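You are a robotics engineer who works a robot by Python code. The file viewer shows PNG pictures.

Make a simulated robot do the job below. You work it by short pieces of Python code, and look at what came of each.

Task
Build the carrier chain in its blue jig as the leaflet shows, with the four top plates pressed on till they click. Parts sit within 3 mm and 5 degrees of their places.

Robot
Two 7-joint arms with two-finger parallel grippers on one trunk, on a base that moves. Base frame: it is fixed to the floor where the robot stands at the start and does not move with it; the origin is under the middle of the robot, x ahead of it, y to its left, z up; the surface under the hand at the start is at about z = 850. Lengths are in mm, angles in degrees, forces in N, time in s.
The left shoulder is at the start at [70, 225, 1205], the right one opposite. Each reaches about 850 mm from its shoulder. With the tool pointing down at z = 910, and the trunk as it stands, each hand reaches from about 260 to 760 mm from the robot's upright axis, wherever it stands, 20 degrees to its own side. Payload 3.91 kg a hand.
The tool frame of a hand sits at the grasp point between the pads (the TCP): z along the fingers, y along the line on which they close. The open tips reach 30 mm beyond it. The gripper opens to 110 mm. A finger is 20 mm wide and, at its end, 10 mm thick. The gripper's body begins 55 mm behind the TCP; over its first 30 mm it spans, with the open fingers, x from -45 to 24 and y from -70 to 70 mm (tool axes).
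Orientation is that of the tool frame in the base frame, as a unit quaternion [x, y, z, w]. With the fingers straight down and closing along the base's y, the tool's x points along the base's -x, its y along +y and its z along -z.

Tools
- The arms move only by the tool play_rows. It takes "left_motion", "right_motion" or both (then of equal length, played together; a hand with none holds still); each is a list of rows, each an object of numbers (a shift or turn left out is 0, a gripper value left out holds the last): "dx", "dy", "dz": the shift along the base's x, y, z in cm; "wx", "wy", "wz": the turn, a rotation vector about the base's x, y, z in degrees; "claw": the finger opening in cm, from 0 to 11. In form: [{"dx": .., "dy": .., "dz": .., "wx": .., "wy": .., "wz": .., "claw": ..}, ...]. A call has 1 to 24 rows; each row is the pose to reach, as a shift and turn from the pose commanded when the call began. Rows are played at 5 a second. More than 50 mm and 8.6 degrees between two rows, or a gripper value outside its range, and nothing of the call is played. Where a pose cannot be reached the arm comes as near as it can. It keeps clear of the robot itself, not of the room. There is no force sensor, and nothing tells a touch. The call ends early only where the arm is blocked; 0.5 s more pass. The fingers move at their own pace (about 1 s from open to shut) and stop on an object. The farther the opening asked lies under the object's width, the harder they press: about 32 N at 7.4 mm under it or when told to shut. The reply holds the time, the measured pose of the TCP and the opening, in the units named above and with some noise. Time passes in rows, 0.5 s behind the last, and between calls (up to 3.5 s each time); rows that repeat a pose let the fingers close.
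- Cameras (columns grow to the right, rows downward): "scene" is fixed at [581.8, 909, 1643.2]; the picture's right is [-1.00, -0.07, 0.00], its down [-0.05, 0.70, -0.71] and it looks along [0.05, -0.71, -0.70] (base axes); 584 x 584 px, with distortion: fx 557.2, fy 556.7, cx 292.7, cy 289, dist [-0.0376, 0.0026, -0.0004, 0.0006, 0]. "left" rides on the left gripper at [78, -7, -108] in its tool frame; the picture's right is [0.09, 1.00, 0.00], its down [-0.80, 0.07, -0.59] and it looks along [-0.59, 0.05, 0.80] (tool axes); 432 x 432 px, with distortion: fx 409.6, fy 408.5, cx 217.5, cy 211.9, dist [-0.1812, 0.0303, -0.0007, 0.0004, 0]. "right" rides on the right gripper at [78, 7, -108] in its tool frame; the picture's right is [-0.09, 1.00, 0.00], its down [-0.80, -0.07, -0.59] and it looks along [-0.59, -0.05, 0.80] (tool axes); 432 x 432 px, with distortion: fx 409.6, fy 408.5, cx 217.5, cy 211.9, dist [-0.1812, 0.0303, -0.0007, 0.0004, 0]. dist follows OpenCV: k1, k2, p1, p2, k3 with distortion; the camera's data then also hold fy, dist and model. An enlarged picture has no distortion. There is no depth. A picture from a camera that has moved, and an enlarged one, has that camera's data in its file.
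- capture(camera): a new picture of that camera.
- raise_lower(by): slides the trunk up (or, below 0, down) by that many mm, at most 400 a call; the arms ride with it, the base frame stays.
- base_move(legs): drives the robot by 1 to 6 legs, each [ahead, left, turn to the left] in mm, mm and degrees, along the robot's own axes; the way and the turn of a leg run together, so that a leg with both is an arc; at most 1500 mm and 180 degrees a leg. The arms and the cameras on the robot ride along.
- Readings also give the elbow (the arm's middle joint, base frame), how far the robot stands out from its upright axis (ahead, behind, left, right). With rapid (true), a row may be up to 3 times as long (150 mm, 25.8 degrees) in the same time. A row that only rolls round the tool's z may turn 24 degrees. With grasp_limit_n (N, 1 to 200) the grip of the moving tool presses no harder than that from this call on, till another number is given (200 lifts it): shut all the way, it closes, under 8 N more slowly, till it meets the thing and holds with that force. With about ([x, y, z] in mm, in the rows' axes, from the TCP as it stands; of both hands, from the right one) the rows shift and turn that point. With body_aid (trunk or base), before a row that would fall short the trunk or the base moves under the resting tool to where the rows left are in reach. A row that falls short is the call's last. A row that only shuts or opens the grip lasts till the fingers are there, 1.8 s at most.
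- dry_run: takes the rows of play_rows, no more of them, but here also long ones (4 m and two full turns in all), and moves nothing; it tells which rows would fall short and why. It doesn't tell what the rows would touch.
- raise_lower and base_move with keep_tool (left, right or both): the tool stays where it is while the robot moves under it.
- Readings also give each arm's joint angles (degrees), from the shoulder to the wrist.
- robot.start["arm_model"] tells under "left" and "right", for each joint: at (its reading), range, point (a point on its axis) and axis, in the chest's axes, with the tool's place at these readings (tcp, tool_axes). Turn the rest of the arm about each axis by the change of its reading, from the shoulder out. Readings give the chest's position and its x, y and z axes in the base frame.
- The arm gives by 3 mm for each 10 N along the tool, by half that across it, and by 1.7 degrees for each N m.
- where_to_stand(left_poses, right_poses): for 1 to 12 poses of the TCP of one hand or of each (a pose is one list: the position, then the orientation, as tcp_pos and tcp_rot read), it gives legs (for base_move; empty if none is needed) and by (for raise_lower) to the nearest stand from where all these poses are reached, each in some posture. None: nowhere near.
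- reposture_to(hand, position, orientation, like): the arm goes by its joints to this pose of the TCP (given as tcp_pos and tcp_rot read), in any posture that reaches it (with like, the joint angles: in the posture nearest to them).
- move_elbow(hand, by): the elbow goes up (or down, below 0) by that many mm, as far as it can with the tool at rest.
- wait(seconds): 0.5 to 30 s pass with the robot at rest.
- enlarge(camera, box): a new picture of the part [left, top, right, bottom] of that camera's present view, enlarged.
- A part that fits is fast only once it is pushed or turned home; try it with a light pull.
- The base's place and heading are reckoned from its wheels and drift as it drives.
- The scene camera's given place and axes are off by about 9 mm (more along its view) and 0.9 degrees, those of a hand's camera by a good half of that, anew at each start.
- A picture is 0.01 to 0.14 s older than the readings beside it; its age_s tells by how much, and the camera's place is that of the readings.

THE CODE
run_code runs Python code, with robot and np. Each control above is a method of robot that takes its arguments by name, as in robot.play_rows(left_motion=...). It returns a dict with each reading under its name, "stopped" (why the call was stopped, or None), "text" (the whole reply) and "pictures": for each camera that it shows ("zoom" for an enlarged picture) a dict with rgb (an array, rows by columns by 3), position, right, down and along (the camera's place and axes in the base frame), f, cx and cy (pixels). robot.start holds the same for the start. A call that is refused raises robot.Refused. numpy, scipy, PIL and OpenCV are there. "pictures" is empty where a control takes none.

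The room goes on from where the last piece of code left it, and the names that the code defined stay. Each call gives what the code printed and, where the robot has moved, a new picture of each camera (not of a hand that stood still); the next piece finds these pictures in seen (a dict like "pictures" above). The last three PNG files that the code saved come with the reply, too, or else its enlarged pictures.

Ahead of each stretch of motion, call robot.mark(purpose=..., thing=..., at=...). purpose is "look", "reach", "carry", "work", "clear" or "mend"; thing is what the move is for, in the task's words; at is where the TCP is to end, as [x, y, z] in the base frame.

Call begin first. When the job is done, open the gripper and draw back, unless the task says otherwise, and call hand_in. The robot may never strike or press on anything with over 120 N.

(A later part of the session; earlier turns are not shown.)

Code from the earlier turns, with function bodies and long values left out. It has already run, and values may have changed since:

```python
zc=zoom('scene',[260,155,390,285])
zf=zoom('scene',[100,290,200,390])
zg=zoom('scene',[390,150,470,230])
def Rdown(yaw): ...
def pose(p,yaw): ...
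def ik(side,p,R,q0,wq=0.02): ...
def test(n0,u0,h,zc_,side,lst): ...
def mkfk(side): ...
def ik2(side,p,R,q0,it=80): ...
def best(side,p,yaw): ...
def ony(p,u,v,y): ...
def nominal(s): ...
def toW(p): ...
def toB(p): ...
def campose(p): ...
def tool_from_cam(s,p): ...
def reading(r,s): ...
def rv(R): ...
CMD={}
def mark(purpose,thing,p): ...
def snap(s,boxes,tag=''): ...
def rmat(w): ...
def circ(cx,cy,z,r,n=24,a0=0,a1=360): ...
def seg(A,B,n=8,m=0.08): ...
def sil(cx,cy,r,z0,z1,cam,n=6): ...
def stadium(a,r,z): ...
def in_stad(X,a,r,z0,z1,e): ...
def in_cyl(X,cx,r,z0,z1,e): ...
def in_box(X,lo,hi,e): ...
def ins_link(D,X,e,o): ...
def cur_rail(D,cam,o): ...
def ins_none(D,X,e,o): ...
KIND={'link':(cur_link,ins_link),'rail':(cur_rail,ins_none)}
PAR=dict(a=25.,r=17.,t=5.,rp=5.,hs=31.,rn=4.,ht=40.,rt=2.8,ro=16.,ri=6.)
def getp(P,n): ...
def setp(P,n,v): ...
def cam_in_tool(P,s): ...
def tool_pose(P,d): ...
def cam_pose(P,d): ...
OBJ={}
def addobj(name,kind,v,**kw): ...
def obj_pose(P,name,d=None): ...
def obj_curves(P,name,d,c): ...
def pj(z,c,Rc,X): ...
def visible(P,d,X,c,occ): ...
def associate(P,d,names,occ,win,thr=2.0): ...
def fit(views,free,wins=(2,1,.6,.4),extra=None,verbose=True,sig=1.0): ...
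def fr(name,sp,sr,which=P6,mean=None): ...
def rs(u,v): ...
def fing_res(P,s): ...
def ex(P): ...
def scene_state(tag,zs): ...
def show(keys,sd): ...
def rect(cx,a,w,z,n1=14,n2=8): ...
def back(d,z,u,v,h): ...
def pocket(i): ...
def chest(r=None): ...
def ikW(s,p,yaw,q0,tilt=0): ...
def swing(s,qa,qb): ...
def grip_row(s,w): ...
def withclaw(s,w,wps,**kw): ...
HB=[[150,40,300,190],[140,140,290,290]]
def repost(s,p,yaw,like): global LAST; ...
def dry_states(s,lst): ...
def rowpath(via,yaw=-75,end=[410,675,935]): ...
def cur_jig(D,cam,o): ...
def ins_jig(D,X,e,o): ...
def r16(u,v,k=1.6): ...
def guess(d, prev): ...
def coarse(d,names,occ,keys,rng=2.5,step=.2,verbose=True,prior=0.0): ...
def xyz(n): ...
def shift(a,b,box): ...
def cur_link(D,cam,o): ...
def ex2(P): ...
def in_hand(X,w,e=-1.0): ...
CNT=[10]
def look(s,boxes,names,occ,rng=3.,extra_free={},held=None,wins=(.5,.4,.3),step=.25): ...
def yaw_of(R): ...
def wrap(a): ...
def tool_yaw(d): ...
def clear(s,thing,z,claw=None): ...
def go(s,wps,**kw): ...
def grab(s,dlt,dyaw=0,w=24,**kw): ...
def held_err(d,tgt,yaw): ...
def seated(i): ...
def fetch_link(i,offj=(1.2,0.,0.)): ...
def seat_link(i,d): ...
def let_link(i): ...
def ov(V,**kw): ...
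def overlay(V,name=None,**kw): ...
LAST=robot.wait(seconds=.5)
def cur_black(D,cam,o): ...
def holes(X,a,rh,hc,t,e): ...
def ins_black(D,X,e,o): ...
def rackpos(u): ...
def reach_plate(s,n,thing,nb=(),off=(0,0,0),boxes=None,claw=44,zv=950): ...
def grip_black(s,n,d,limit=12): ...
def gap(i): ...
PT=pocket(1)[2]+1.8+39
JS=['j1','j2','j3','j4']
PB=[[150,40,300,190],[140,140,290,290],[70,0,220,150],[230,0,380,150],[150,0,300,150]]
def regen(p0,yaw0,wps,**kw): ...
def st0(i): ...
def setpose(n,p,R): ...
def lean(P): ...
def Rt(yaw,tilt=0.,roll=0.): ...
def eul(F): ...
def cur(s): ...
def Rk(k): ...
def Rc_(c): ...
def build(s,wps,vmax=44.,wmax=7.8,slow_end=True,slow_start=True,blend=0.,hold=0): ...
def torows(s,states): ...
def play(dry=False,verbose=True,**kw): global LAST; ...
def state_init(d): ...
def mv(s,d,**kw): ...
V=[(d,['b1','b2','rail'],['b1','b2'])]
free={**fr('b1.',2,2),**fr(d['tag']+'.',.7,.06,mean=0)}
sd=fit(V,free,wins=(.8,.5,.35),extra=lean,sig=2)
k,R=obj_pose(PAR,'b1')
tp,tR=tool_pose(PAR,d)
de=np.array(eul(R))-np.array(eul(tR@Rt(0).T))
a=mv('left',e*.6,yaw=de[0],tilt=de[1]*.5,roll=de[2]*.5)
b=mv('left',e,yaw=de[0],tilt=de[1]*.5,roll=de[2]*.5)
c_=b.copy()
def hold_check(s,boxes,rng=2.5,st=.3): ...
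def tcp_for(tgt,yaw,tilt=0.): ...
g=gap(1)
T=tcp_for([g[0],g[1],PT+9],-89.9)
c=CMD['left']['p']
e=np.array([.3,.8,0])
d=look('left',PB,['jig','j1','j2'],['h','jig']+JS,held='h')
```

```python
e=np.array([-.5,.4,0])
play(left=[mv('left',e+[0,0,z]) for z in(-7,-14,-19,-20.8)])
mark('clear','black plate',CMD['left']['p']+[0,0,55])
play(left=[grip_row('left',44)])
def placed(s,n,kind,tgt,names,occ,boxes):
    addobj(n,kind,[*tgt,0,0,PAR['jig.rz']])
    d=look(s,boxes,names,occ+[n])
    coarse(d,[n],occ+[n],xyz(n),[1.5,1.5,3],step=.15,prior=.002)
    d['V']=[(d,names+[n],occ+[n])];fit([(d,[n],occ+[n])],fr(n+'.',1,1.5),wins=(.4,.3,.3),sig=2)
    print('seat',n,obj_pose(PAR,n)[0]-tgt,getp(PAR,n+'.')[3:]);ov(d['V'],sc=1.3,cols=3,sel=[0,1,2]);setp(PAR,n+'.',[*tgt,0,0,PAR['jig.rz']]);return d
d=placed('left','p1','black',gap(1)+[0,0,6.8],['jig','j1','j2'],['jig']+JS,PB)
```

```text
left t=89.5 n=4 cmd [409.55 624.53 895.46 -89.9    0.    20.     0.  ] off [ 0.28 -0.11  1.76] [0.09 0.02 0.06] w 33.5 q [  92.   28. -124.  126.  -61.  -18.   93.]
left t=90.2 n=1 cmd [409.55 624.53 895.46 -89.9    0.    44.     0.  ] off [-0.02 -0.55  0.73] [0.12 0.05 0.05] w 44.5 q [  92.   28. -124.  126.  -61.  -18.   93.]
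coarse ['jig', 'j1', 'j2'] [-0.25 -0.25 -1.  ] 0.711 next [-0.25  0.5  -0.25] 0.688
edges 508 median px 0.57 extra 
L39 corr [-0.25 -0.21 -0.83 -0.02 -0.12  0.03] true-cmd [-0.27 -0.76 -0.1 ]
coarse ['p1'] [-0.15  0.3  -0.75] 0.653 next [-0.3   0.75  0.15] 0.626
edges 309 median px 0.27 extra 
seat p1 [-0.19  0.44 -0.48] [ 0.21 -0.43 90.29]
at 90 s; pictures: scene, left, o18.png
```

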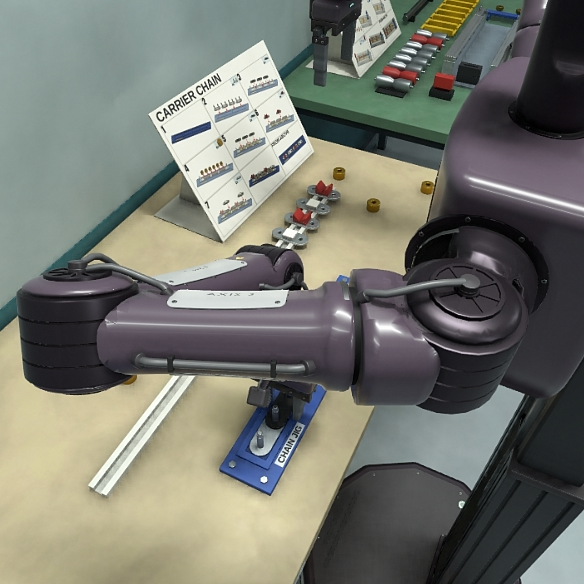

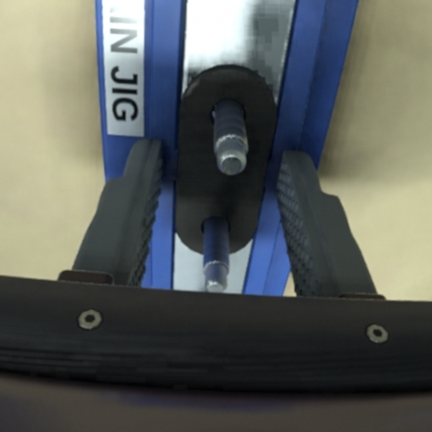

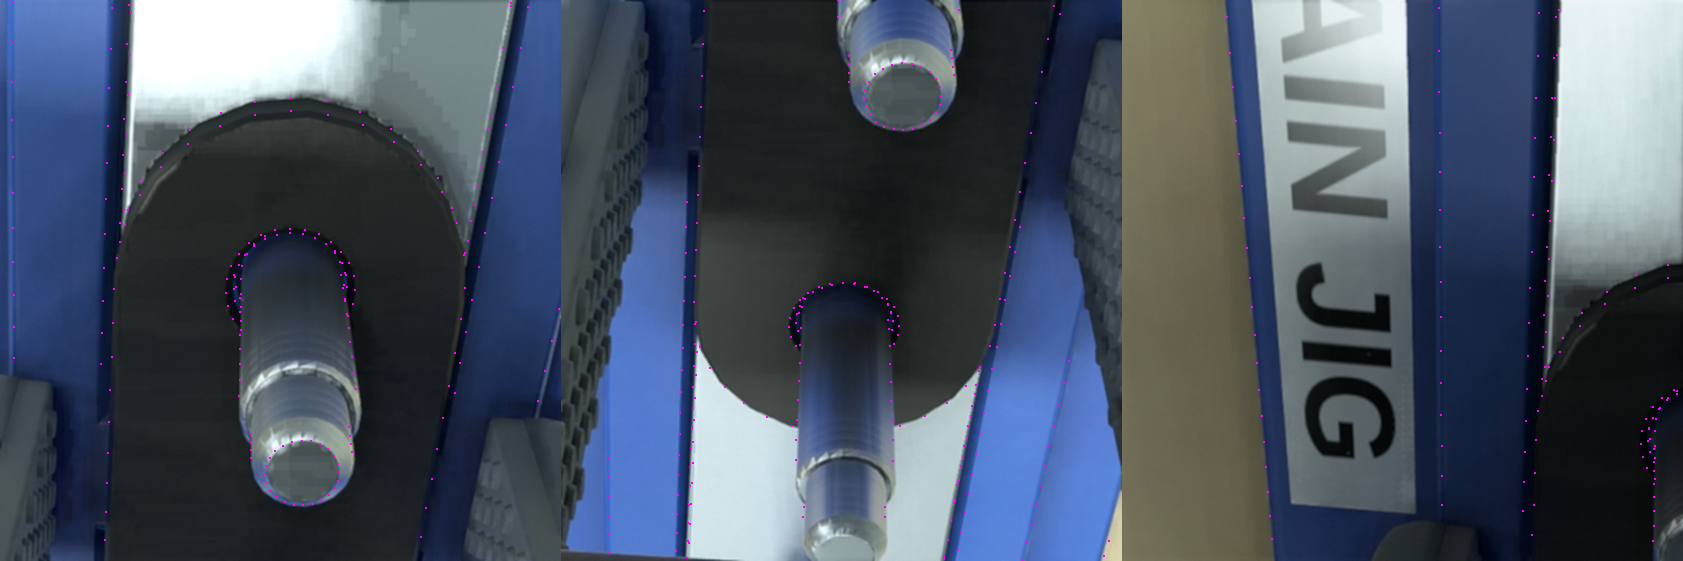

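```python
TIP=30.9;TL=14.
def tilt_tcp(n,th,depth=2.7):
    k,R=obj_pose(PAR,n);s_,c_=np.sin(np.radians(TL)),np.cos(np.radians(TL))
    return k+R@np.array([-4.5+10*c_-TIP*s_,0,-th-depth+10*s_+TIP*c_])
GT=[[140,30,300,190],[140,130,300,290],[0,20,170,190],[262,20,432,190]]
def reach_plate(s,n,thing,nb=(),off=(0,0,0),th=5,claw=44,zv=950,u1=85):
    k,R=obj_pose(PAR,n);T=tilt_tcp(n,th);c=CMD[s]['p']
    mark('reach',thing,T)
    a=T+off;v=a[:2]-c[:2]
    go(s,[dict(p=[c[0]+.25*v[0],c[1]+.25*v[1],max(zv,c[2])],yaw=CMD[s]['yaw']*.78,blend=30),dict(p=[a[0],a[1],925],yaw=yaw_of(R),tilt=TL,claw=claw,blend=18),dict(p=a+[0,0,9.5])])
    OBJ['rail'].update(u0=k[1]-85,u1=k[1]+u1)
    ns=[n]+list(nb)
    d=look(s,GT,ns+['rail'],ns,extra_free=fr(n+'.',.5,.3,('x','y','rz')));ov(d['V'],sc=1,cols=4)
    return d
def grip_tilt(s,n,d,kind='black',th=5,limit=30):
    k,R=obj_pose(PAR,n);T=tilt_tcp(n,th,2.9);e=T-tool_pose(PAR,d)[0];ey=wrap(PAR[n+'.rz']-tool_yaw(d));print('grasp step',e,ey)
    assert np.abs(e[:2]).max()<3.5 and -14<e[2]<-5
    r=grab(s,e,ey,w=20,grasp_limit_n=limit)
    F=Rt(0,TL)@Rt(0).T;hp=F.T@R.T@(k-T);addobj('h',kind,[*hp,0,TL,0],held=True);print('expected',hp)
    d=hold_check(s,HB);ov(d['V'],sc=1.2);return d
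clear('left','black plate',945)
d=reach_plate('left','b2','black plate',['b3'],off=(-.7,0,.7))
d=grip_tilt('left','b2',d)
```

```text
left t=91.1 n=2 cmd [409.55 624.53 945.   -89.9    0.    44.     0.  ] off [-1.41  1.53  0.51] [0.07 0.03 0.05] w 44.5 q [  99.   30. -120.  133.  -66.  -11.   98.]
left t=94.3 n=14 cmd [587.65 532.49 901.11   0.19  14.    44.     0.  ] off [2.11 1.49 0.54] [ 0.02  0.11 -0.  ] w 44.5 q [  86.   14. -110.   93.  -66.  -19.  169.]
coarse ['b2', 'b3', 'rail'] [ 1.   -1.25 -0.75] 0.614 next [ 0.25 -1.25  0.  ] 0.57
edges 526 median px 0.28 extra 
L40 corr [ 0.99 -1.33 -0.79  0.01 -0.01 -0.01] true-cmd [ 3.1   0.16 -0.25]
grasp step [ -2.26  -0.05 -10.15] -0.08174940980973133
left t=95.7 n=4 cmd [585.39 532.44 890.96   0.11  14.    20.     0.  ] off [ 0.92 -0.21  1.58] [ 0.11 -0.07  0.04] w 33.6 q [  84.   13. -110.   93.  -66.  -20.  169.]
expected [ -3.72   0.   -24.32]
coarse ['h'] [ 1.7  0.1 -1.3] 0.609 next [ 1.3 -0.1 -0.3] 0.561
edges 185 median px 0.27 extra 
held [ -2.11   0.02 -25.45  -0.06  14.01  -0.03]
at 96 s; pictures: scene, left, o19.png, o20.png
```

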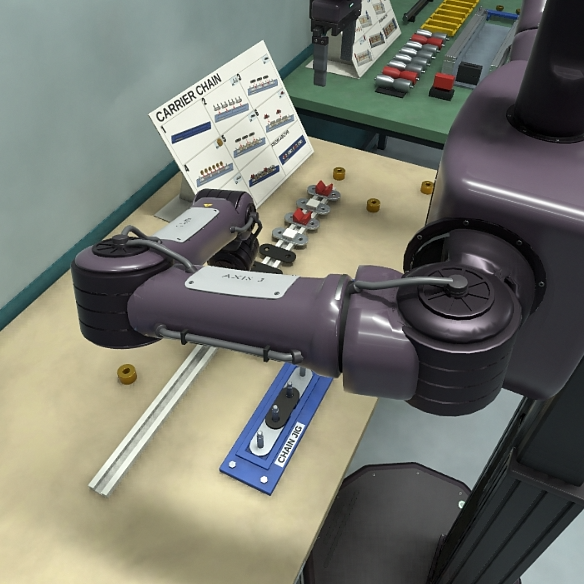

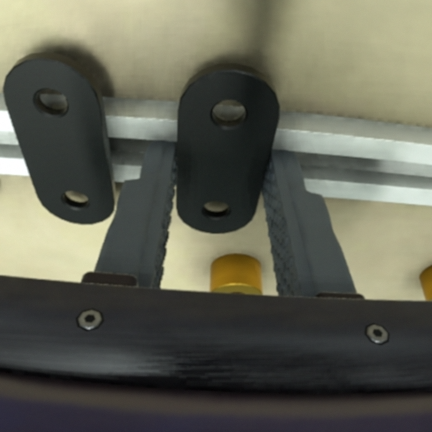

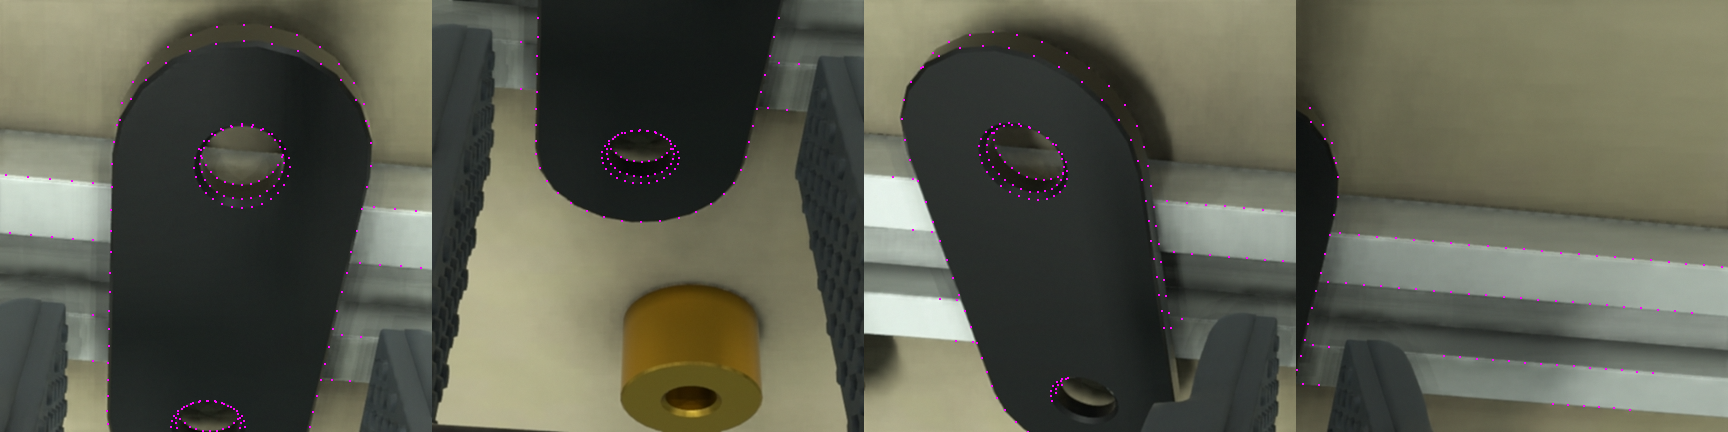

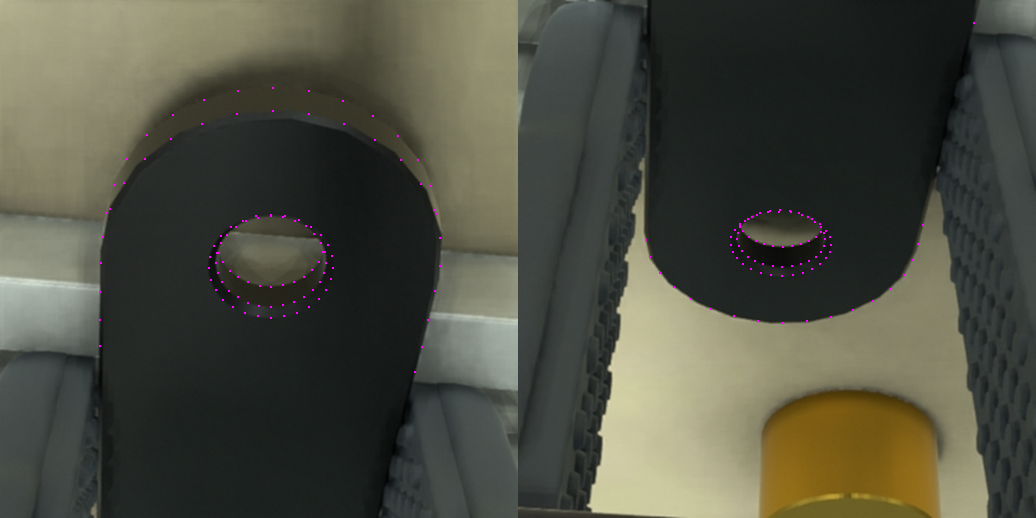

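```python
def carry_plate(s,g,thing,names,occ,off=(0,0,0),top=None,zseat=871):
    yw=-89.85 if s=='left' else 90.15
    T=tcp_for([g[0],g[1],top or PT+9],yw,CMD[s]['tilt'])+off;mark('carry',thing,[T[0],T[1],T[2]-(top or PT+9)+zseat]);c=CMD[s]['p'];v=T-c
    go(s,[dict(p=[c[0]+.03*v[0],c[1]+.03*v[1],915],blend=12),dict(p=[c[0]+.55*v[0],c[1]+.55*v[1],T[2]+6],yaw=yw*.58,blend=40),dict(p=[T[0]+4,T[1],T[2]+7],yaw=yw*.99,blend=4),dict(p=T,yaw=yw)],vmax=32,wmax=7.5)
    w=LAST[s+'_gripper_width']
    if w<31.5: raise RuntimeError('lost it')
    d=look(s,PB,names,['h']+occ,held='h')
    e=held_err(d,g,PAR['jig.rz']);print(e,'tilt',rv(obj_pose(PAR,'h',d)[1]@rmat([0,0,-yw])));ov(d['V'],sc=1.3,cols=3);return d
OCC=['jig']+JS+['p1']
d=carry_plate('left',gap(2),'black plate',['jig','j2','j3','p1'],OCC,off=(0,.8,0))
```

```text
left t=99.2 n=15 cmd [409.93 527.15 938.91 -89.85  14.    20.     0.  ] off [ 0.06 -0.67  1.28] [0.2  0.03 0.15] w 33.6 q [  94.   23. -117.  127.  -53.  -14.   98.]
coarse ['h'] [-0. -0. -0.] 0.699 next [-0.45 -0.15  0.9 ] 0.668
coarse ['jig', 'j2', 'j3', 'p1'] [ 0.   -0.25  0.  ] 0.69 next [ 0.25 -1.   -0.75] 0.687
edges 1005 median px 0.42 extra 
L42 corr [ 0.15 -0.51 -0.43 -0.04  0.   -0.02] true-cmd [ 0.21 -1.18  0.85] held [ -2.22  -0.03 -25.26  -0.1   14.08  -0.01]
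(array([ -0.15,   0.15, -50.8 ]), np.float64(-0.09151194955671826)) tilt [0.24 0.14 0.1 ]
at 99 s; pictures: scene, left, o21.png
```

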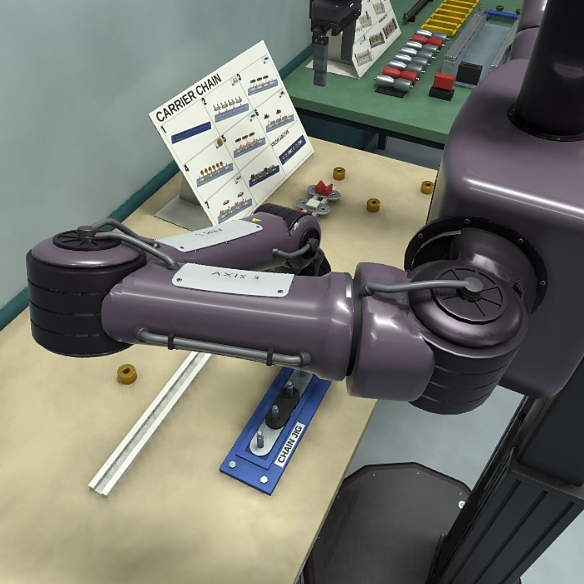

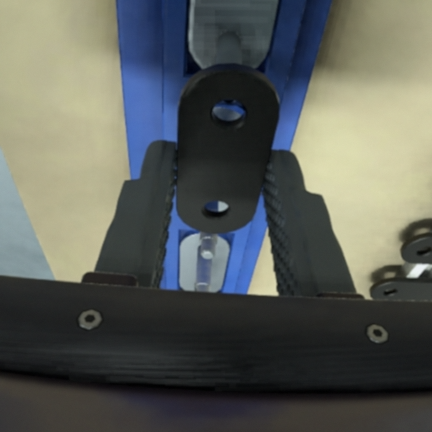

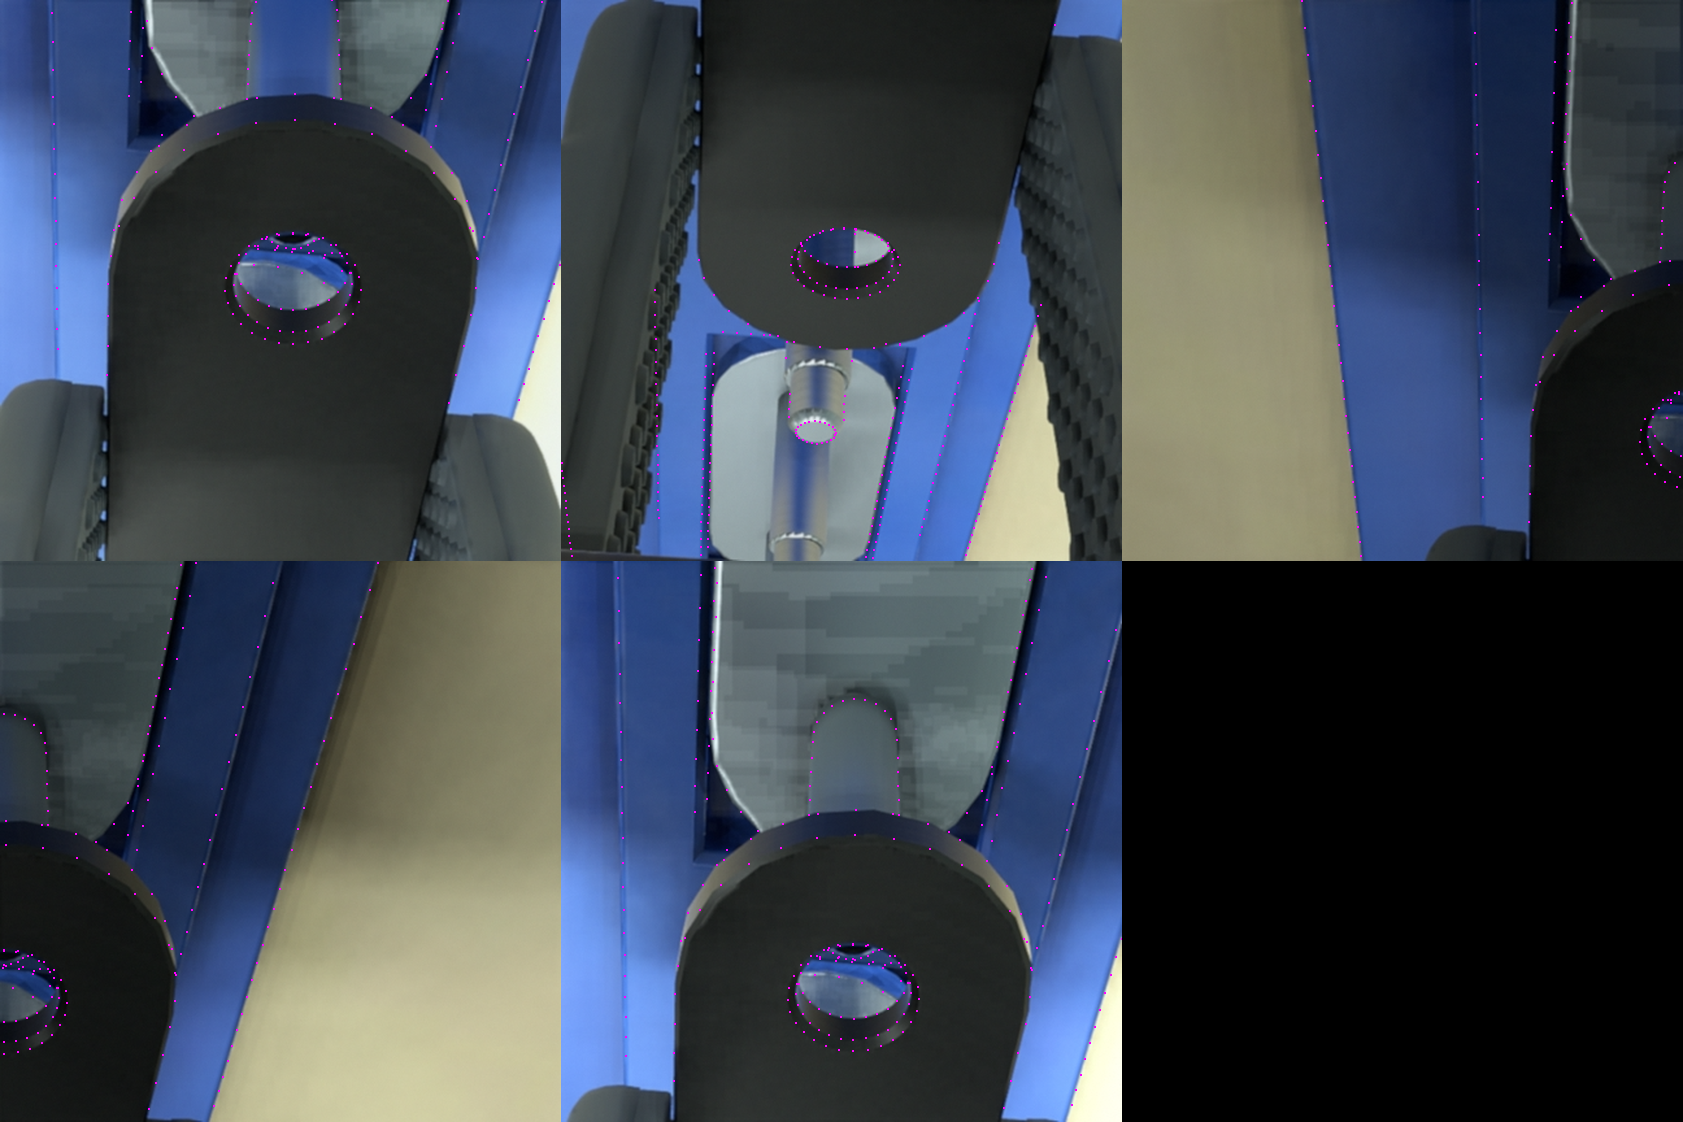

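```python
def lowest_tip(d):
    p,R=tool_pose(PAR,d);return min((p+R@[x,y,TIP])[2] for x in(-10,10) for y in(-20,20))
def slide(s,d,tgt,zs,bias=(-.4,.4),floor=None):
    e,ey=held_err(d,tgt,PAR['jig.rz']);assert np.abs(e[:2]).max()<3
    dz=e[2]+.2
    if floor is not None:dz=max(dz,floor+.3-lowest_tip(d))
    e=np.r_[e[:2]+bias,0];print('slide',e,dz)
    zz=[z for z in zs if z>dz+2]+[dz]
    return play(**{s:[mv(s,e+[0,0,z],yaw=ey) for z in zz]})
ZS=(-2,-6,-11,-16,-24,-33,-40)
RIM=pocket(1)[2]
slide('left',d,gap(2)+[0,0,6.6],ZS,floor=RIM)
d=look('left',PB,['jig','j2','j3','p1'],['h']+OCC,held='h');e,ey=held_err(d,gap(2)+[0,0,6.6],PAR['jig.rz']);print(e,ey)
assert e[2]>-3
mark('clear','black plate',CMD['left']['p']+[0,0,55])
play(left=[grip_row('left',44)])
d=placed('left','p2','black',gap(2)+[0,0,6.6],['jig','j2','j3','p1'],OCC,PB);OCC.append('p2')
T=tilt_tcp('b3',5)
print(play(dry=True,left=build('left',[dict(p=CMD['left']['p']+[0,0,55]),dict(p=T+[0,0,30],yaw=.2),dict(p=T)])))
```

```text
slide [-0.55  0.55  0.  ] -43.147629396090906
left t=101.0 n=8 cmd [409.39 527.7  895.76 -89.94  14.    20.     0.  ] off [0.6  0.04 0.99] [-0.03 -0.03  0.16] w 33.6 q [  88.   22. -121.  122.  -49.  -18.   92.]
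coarse ['h'] [-0. -0. -0.] 0.68 next [-0.3  -0.    1.05] 0.651
coarse ['jig', 'j2', 'j3', 'p1'] [-0.25 -0.25  0.25] 0.638 next [-0.25 -1.25 -0.25] 0.633
edges 786 median px 0.56 extra 
L43 corr [-0.23 -0.33  0.29 -0.02  0.12  0.13] true-cmd [ 0.38 -0.29  1.28] held [ -2.39  -0.05 -24.88  -0.1   14.18   0.01]
[ 0.27 -1.46 -1.82] -0.18630986339883293
left t=101.8 n=1 cmd [409.39 527.7  895.76 -89.94  14.    44.     0.  ] off [0.69 0.8  0.87] [-0.02  0.04 -0.26] w 43.6 q [  88.   22. -121.  122.  -49.  -18.   91.]
coarse ['jig', 'j2', 'j3', 'p1'] [-0.5  -0.75 -0.5 ] 0.684 next [-0.5  -1.5  -1.25] 0.662
edges 589 median px 0.8 extra 
L44 corr [-0.54 -0.8  -0.6  -0.05 -0.    0.1 ] true-cmd [ 0.15 -0.    0.26]
coarse ['p2'] [-0.15  0.3  -0.45] 0.68 next [-0.   -0.3  -1.35] 0.648
edges 300 median px 0.32 extra 
seat p2 [-0.16  0.46 -0.26] [ 0.28  0.08 90.05]
every row is in reach
at 102 s; pictures: scene, left, o22.png
```

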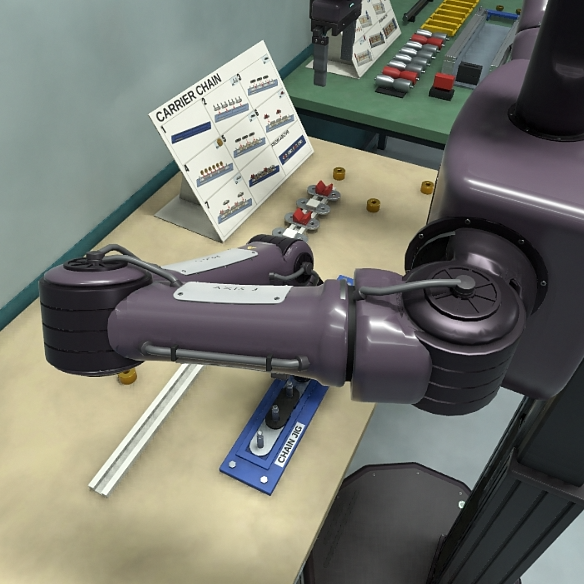

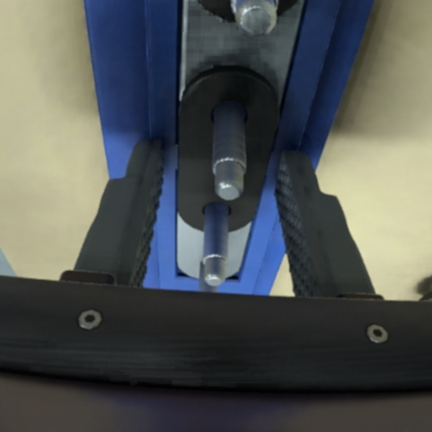

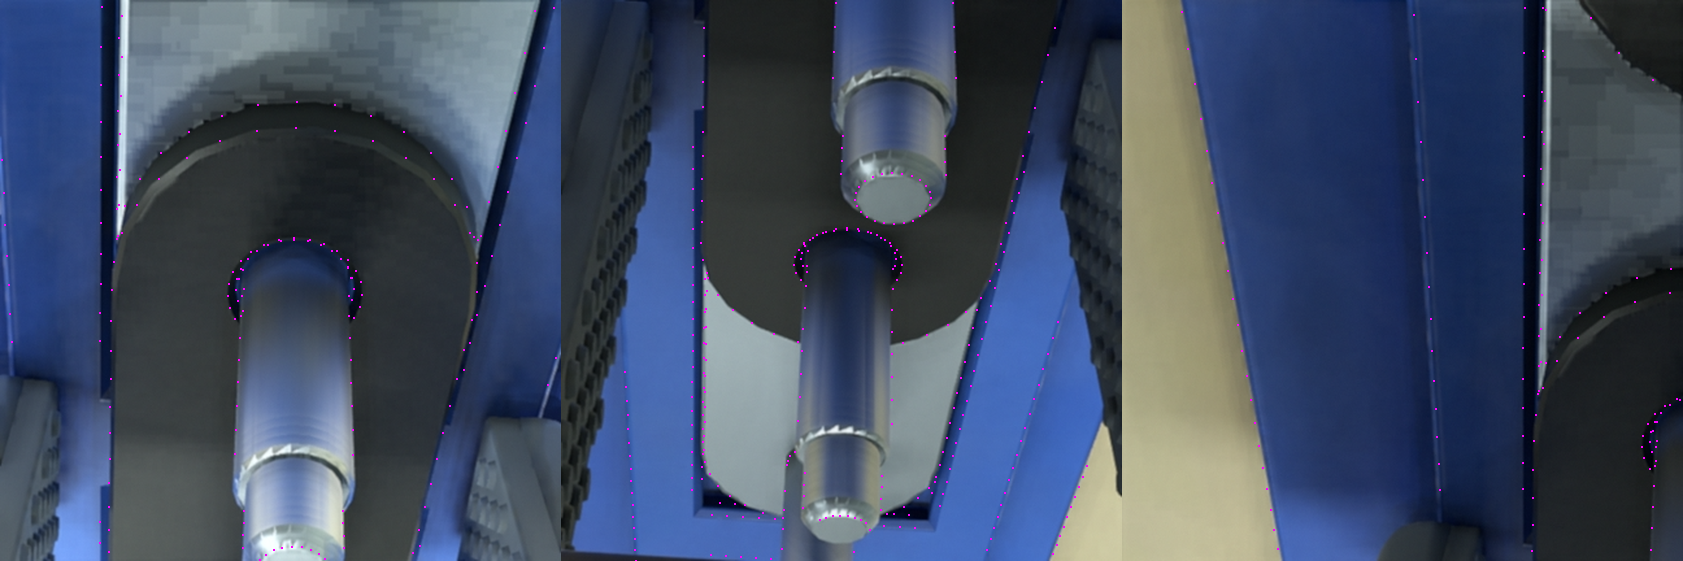

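```python
def tilt_tcp(n,th,depth=2.7):
    k,R=obj_pose(PAR,n);s_,c_=np.sin(np.radians(TL)),np.cos(np.radians(TL))
    return k+R@np.array([-4.0+10*c_-TIP*s_,0,-th-depth+10*s_+TIP*c_])
clear('left','black plate',945)
d=reach_plate('left','b3','black plate',['b4'],off=(-2.,0,.3))
d=grip_tilt('left','b3',d)
```

```text
left t=103.3 n=2 cmd [409.39 527.7  945.   -89.94  14.    44.     0.  ] off [-0.18 -0.18  0.37] [ 0.14  0.06 -0.28] w 43.7 q [  95.   23. -116.  128.  -54.  -13.   98.]
left t=107.0 n=14 cmd [587.11 472.44 900.71   0.18  14.    44.     0.  ] off [-0.32 -0.96  1.13] [ 0.13  0.28 -0.18] w 43.7 q [  84.    2. -108.   84.  -69.  -18.  171.]
coarse ['b3', 'b4', 'rail'] [ 1.   -0.25 -0.75] 0.641 next [ 1.75 -0.5  -1.5 ] 0.591
edges 512 median px 0.34 extra 
L45 corr [ 1.04 -0.32 -0.71 -0.01 -0.02  0.02] true-cmd [ 0.72 -1.27  0.42]
grasp step [  1.38   1.34 -10.42] 0.09826993706950304
left t=108.4 n=4 cmd [588.5  473.78 890.29   0.28  14.    20.     0.  ] off [ 0.03 -0.65  1.16] [ 0.2   0.25 -0.29] w 33.5 q [  83.    2. -109.   83.  -68.  -18.  170.]
expected [ -4.21  -0.   -24.2 ]
coarse ['h'] [-0.3 -0.1  0.5] 0.618 next [-0.7 -0.1  1.5] 0.564
edges 185 median px 0.25 extra 
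held [ -4.45  -0.04 -23.74  -0.05  13.93   0.1 ]
at 108 s; pictures: scene, left, o23.png, o24.png
```

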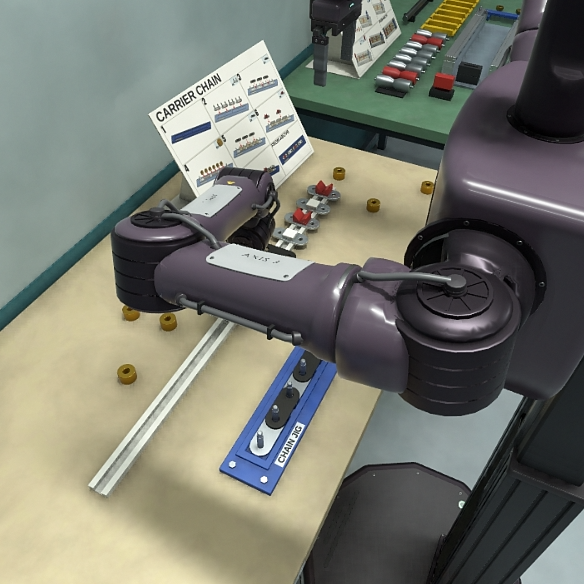

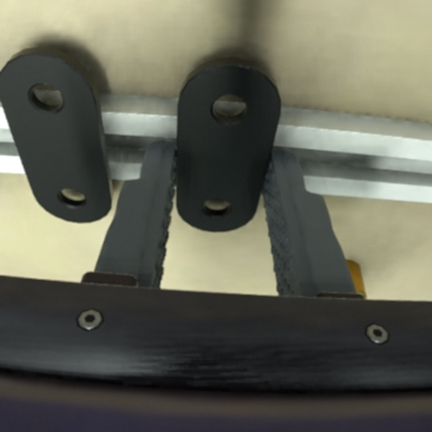

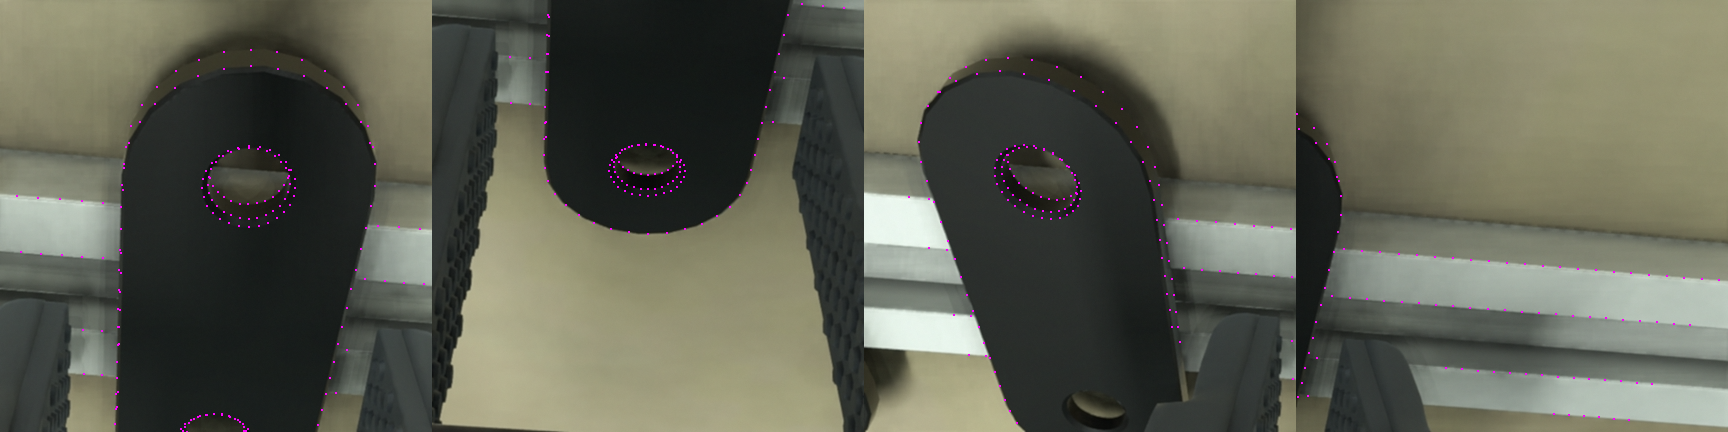

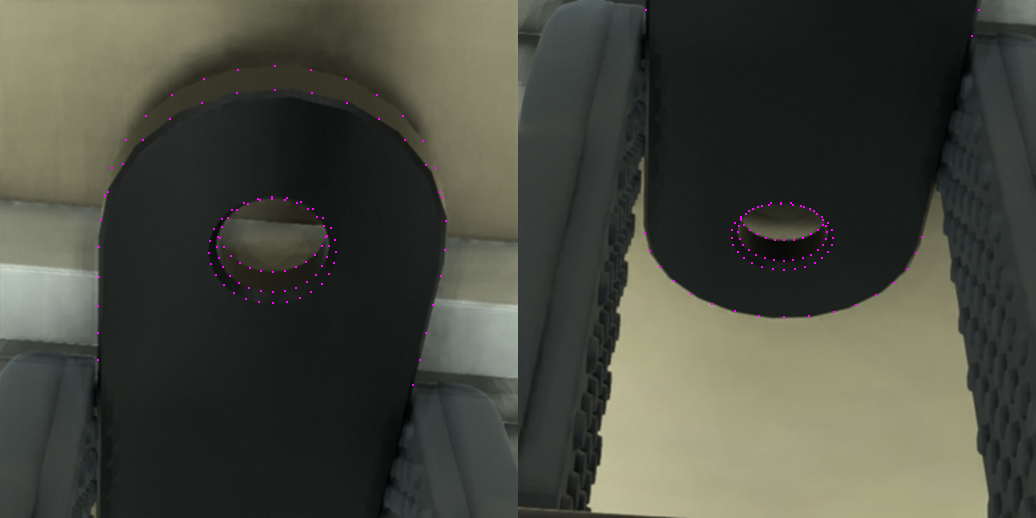

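```python
d=carry_plate('left',gap(3),'black plate',['jig','j3','j4','p2'],OCC,off=(0,.5,0))
```

```text
left t=112.0 n=15 cmd [410.29 424.16 937.82 -89.85  14.    20.     0.  ] off [ 1.67 -0.11 -0.56] [-0.11  0.05  0.02] w 33.5 q [  93.    3. -112.  112.  -55.  -10.  106.]
coarse ['h'] [-0. -0. -0.] 0.71 next [-0.45 -0.    0.9 ] 0.658
coarse ['jig', 'j3', 'j4', 'p2'] [-0.25  0.25  0.  ] 0.666 next [-0.25  1.    0.75] 0.654
edges 876 median px 0.47 extra 
L47 corr [-0.34  0.3   0.07  0.01 -0.01 -0.  ] true-cmd [ 1.33  0.19 -0.49] held [ -4.5   -0.05 -23.68  -0.1   13.94   0.12]
(array([ -1.3 ,  -0.71, -49.36]), np.float64(-0.123516413832931)) tilt [-0.16  0.13  0.13]
at 112 s; pictures: scene, left, o25.png
```

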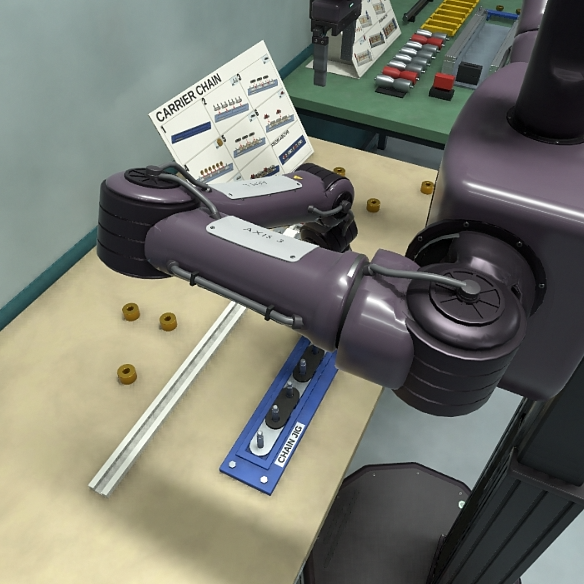

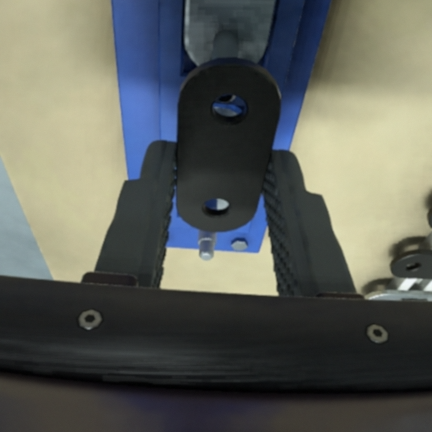

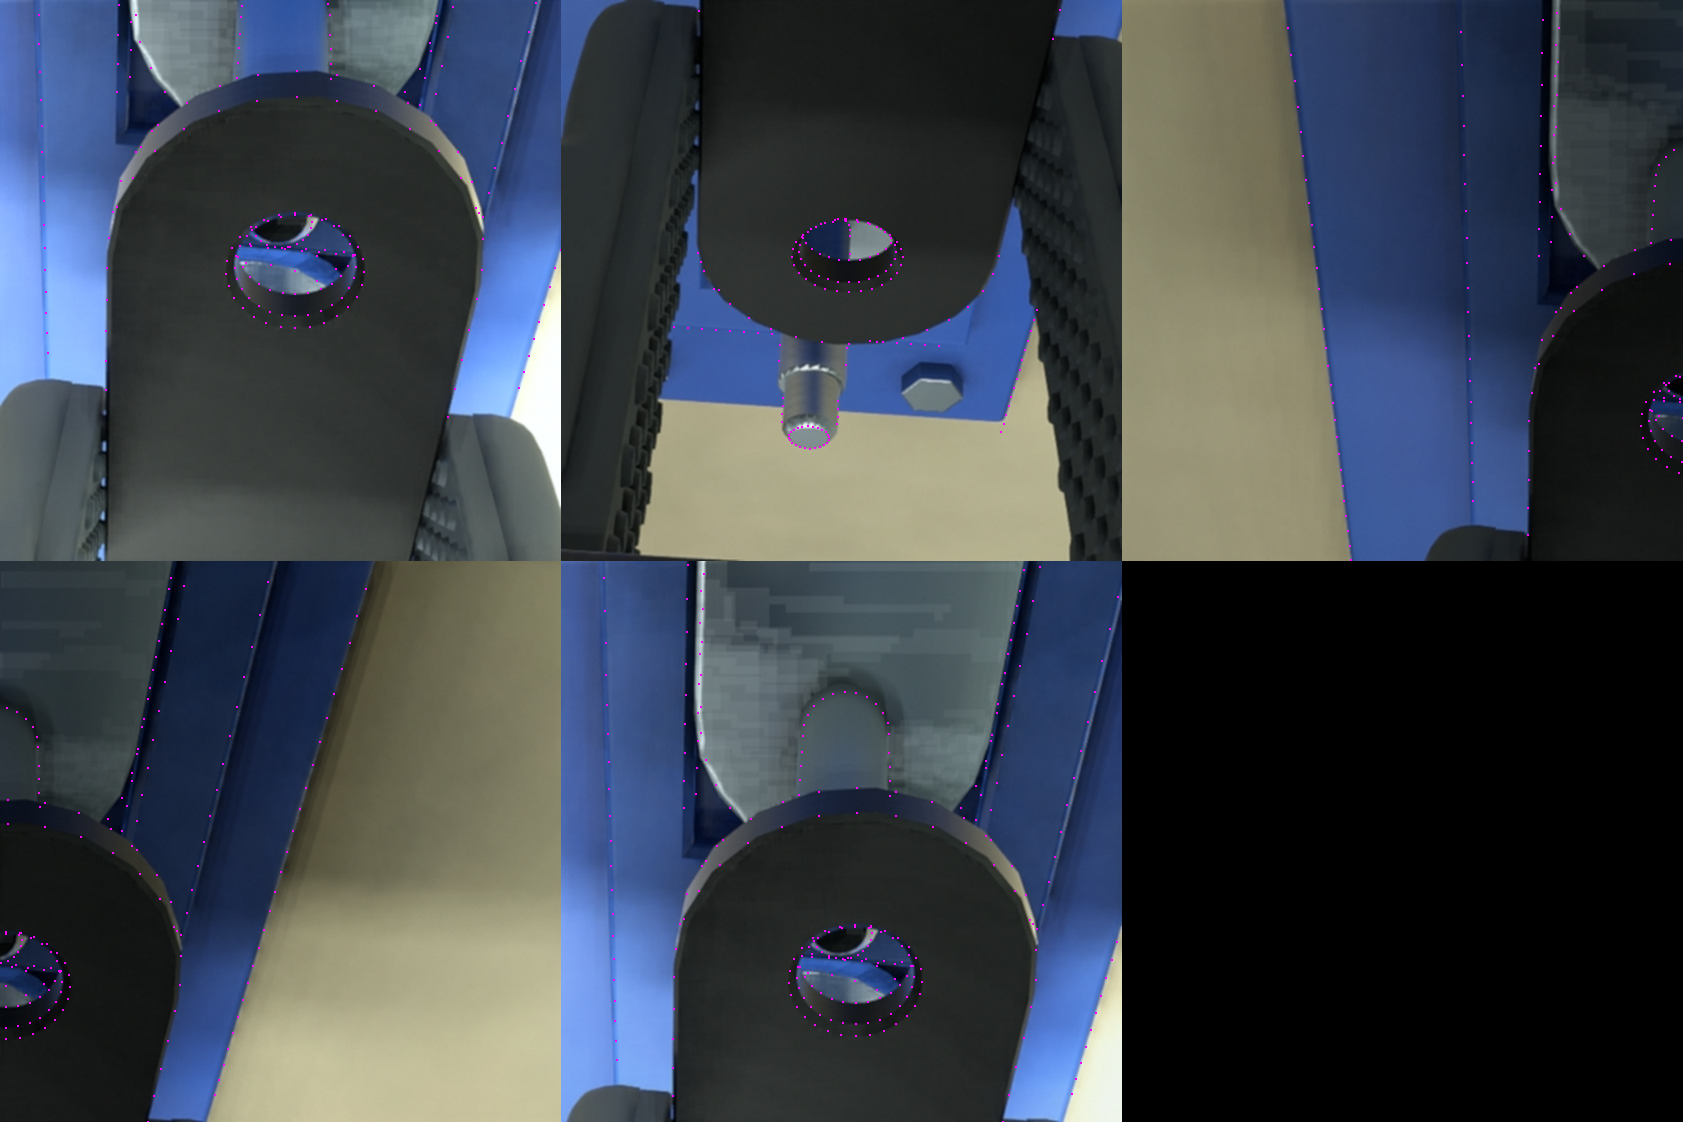

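```python
slide('left',d,gap(3)+[0,0,6.6],ZS,bias=(0,0),floor=RIM)
d=look('left',PB,['jig','j3','j4','p2'],['h']+OCC,held='h');e,ey=held_err(d,gap(3)+[0,0,6.6],PAR['jig.rz']);print(e,ey)
assert e[2]>-3.5
mark('clear','black plate',CMD['left']['p']+[0,0,55])
play(left=[grip_row('left',44)])
d=placed('left','p3','black',gap(3)+[0,0,6.6],['jig','j3','j4','p2'],OCC,PB);OCC.append('p3')
PAR.update(Rr=15.,Hr=20.,rr=5.5,rrc=6.4)
def cur_roll(D,cam,o):
    return [circ(0,0,-.4,D['Rr']-.1,48),circ(0,0,-D['Hr']+.4,D['Rr']-.1,48),circ(0,0,0,D['rrc'],28),circ(0,0,-.9,D['rr'],28)]+sil(0,0,D['Rr'],-D['Hr'],0,cam,10)
def ins_roll(D,X,e,o):
    rr=np.hypot(X[...,0],X[...,1]);return (rr<D['Rr']-.25-e-np.clip(X[...,2]+.5,0,1))&(rr>D['rr']+e+.1+np.clip(X[...,2]+.9,0,None))&(X[...,2]<-e)&(X[...,2]>-D['Hr'])
KIND['roll']=(cur_roll,ins_roll)
sSr=scene_state('S',[zf,zc,zg]);RS=[f'r{i}' for i in range(1,7)]
PAR['zt']=849.7
for n,(z_,u,v) in zip(RS,[(zf,152,469),(zf,395,166),(zf,177,108),(zc,509,211),(zg,276,249),(zc,355,69)]):
    X=back(sSr,z_,u,v,869.7);addobj(n,'roll',[X[0],X[1],0,0,0,0],zkey=('zt','Hr'))
V=[(sSr,RS,RS)];free={k:(None,1) for k in('Rr','Hr','rr','rrc')}
for n in RS:free.update(fr(n+'.',3,1,('x','y')))
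sd=fit(V,free,wins=(1.5,1,.6,.5));show(free,sd);ov(V,sc=1.35)
```

```text
slide [-1.3  -0.71  0.  ] -40.703290109100294
left t=113.9 n=7 cmd [408.98 423.45 897.12 -89.97  14.    20.     0.  ] off [ 0.01 -0.44  0.92] [ 0.03 -0.04  0.19] w 33.5 q [  89.    1. -117.  108.  -51.  -13.  103.]
coarse ['h'] [-0. -0. -0.] 0.645 next [-0.3  -0.    1.05] 0.613
coarse ['jig', 'j3', 'j4', 'p2'] [0.75 1.   0.  ] 0.645 next [ 1.   0.  -0.5] 0.639
edges 815 median px 0.52 extra 
L48 corr [ 0.9   0.87 -0.11 -0.09  0.16 -0.01] true-cmd [0.91 0.44 0.81] held [ -4.59  -0.08 -23.41  -0.1   13.98   0.08]
[ 0.48 -0.42 -3.6 ] -0.11093068860498079
Traceback (most recent call last):
  File "code77", line 4, in <module>
    assert e[2]>-3.5
           ^^^^^^^^^
AssertionError
at 114 s; pictures: scene, left, 628_zoom.png, 629_zoom.png, 630_zoom.png
```

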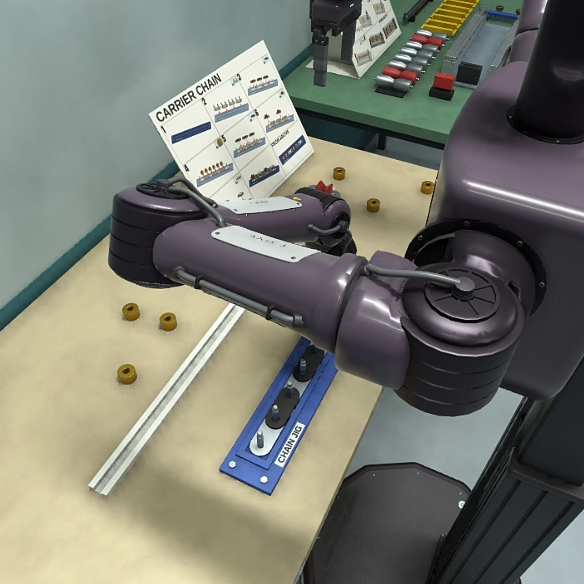

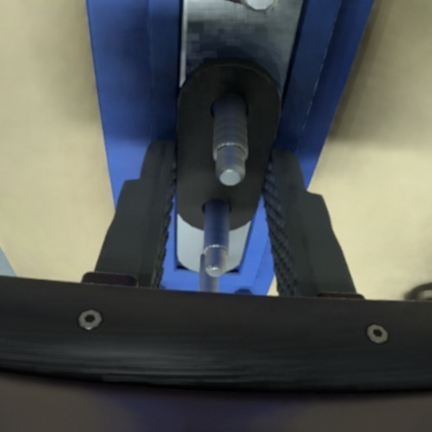

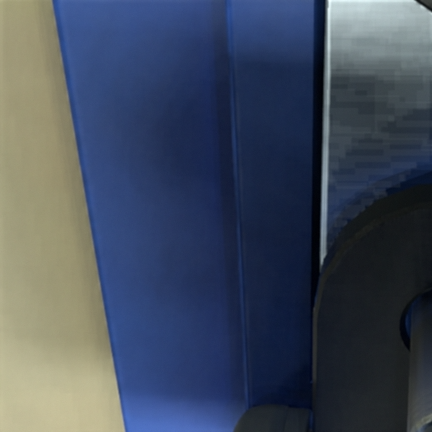

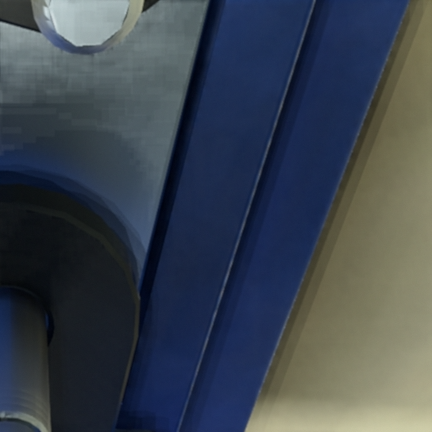

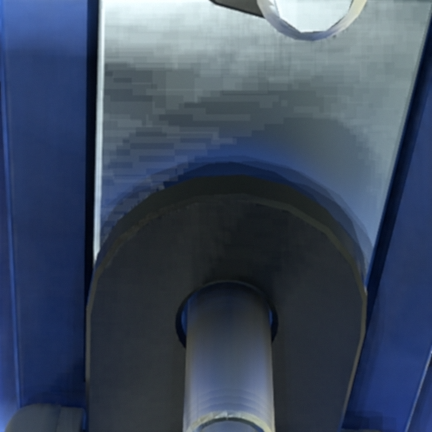

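```python
mark('clear','black plate',CMD['left']['p']+[0,0,55])
play(left=[grip_row('left',44)])
d=placed('left','p3','black',gap(3)+[0,0,6.6],['jig','j3','j4','p2'],OCC,PB);OCC.append('p3')
PAR.update(Rr=15.,Hr=20.,rr=5.5,rrc=6.4)
def cur_roll(D,cam,o):
    return [circ(0,0,-.4,D['Rr']-.1,48),circ(0,0,-D['Hr']+.4,D['Rr']-.1,48),circ(0,0,0,D['rrc'],28),circ(0,0,-.9,D['rr'],28)]+sil(0,0,D['Rr'],-D['Hr'],0,cam,10)
def ins_roll(D,X,e,o):
    rr=np.hypot(X[...,0],X[...,1]);return (rr<D['Rr']-.25-e-np.clip(X[...,2]+.5,0,1))&(rr>D['rr']+e+.1+np.clip(X[...,2]+.9,0,None))&(X[...,2]<-e)&(X[...,2]>-D['Hr'])
KIND['roll']=(cur_roll,ins_roll)
sSr=scene_state('S',[zf,zc,zg]);RS=[f'r{i}' for i in range(1,7)]
PAR['zt']=849.7
for n,(z_,u,v) in zip(RS,[(zf,152,469),(zf,395,166),(zf,177,108),(zc,509,211),(zg,276,249),(zc,355,69)]):
    X=back(sSr,z_,u,v,869.7);addobj(n,'roll',[X[0],X[1],0,0,0,0],zkey=('zt','Hr'))
V=[(sSr,RS,RS)];free={k:(None,1) for k in('Rr','Hr','rr','rrc')}
for n in RS:free.update(fr(n+'.',3,1,('x','y')))
sd=fit(V,free,wins=(1.5,1,.6,.5));show(free,sd);ov(V,sc=1.35)
```

```text
left t=115.1 n=1 cmd [408.98 423.45 897.12 -89.97  14.    44.     0.  ] off [-0.3  -0.2   0.91] [0.04 0.1  0.17] w 43.7 q [  89.    1. -117.  108.  -51.  -13.  103.]
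coarse ['jig', 'j3', 'j4', 'p2'] [ 1.    0.   -0.25] 0.647 next [1.   1.   0.25] 0.636
edges 575 median px 1.12 extra 
L49 corr [ 1.02 -0.02 -0.62 -0.13  0.15 -0.07] true-cmd [ 0.72 -0.22  0.29]
coarse ['p3'] [-0.3  -0.45 -0.3 ] 0.63 next [-0.15 -1.05 -1.2 ] 0.608
edges 311 median px 0.33 extra 
seat p3 [-0.22 -0.4  -0.23] [ 0.25  0.16 90.25]
edges 864 median px 0.17 extra 
Rr=14.99±0.02 Hr=19.96±0.07 rr=5.40±0.04 rrc=6.39±0.04 r1.x=679.63±0.06 r1.y=680.44±0.05 r2.x=685.72±0.06 r2.y=550.16±0.06 r3.x=762.89±0.07 r3.y=561.74±0.06 r4.x=471.53±0.07 r4.y=40.12±0.13 r5.x=379.83±0.06 r5.y=-86.83±0.11 r6.x=592.78±0.09 r6.y=-42.67±0.14
at 115 s; pictures: scene, left, o26.png, o27.png
```

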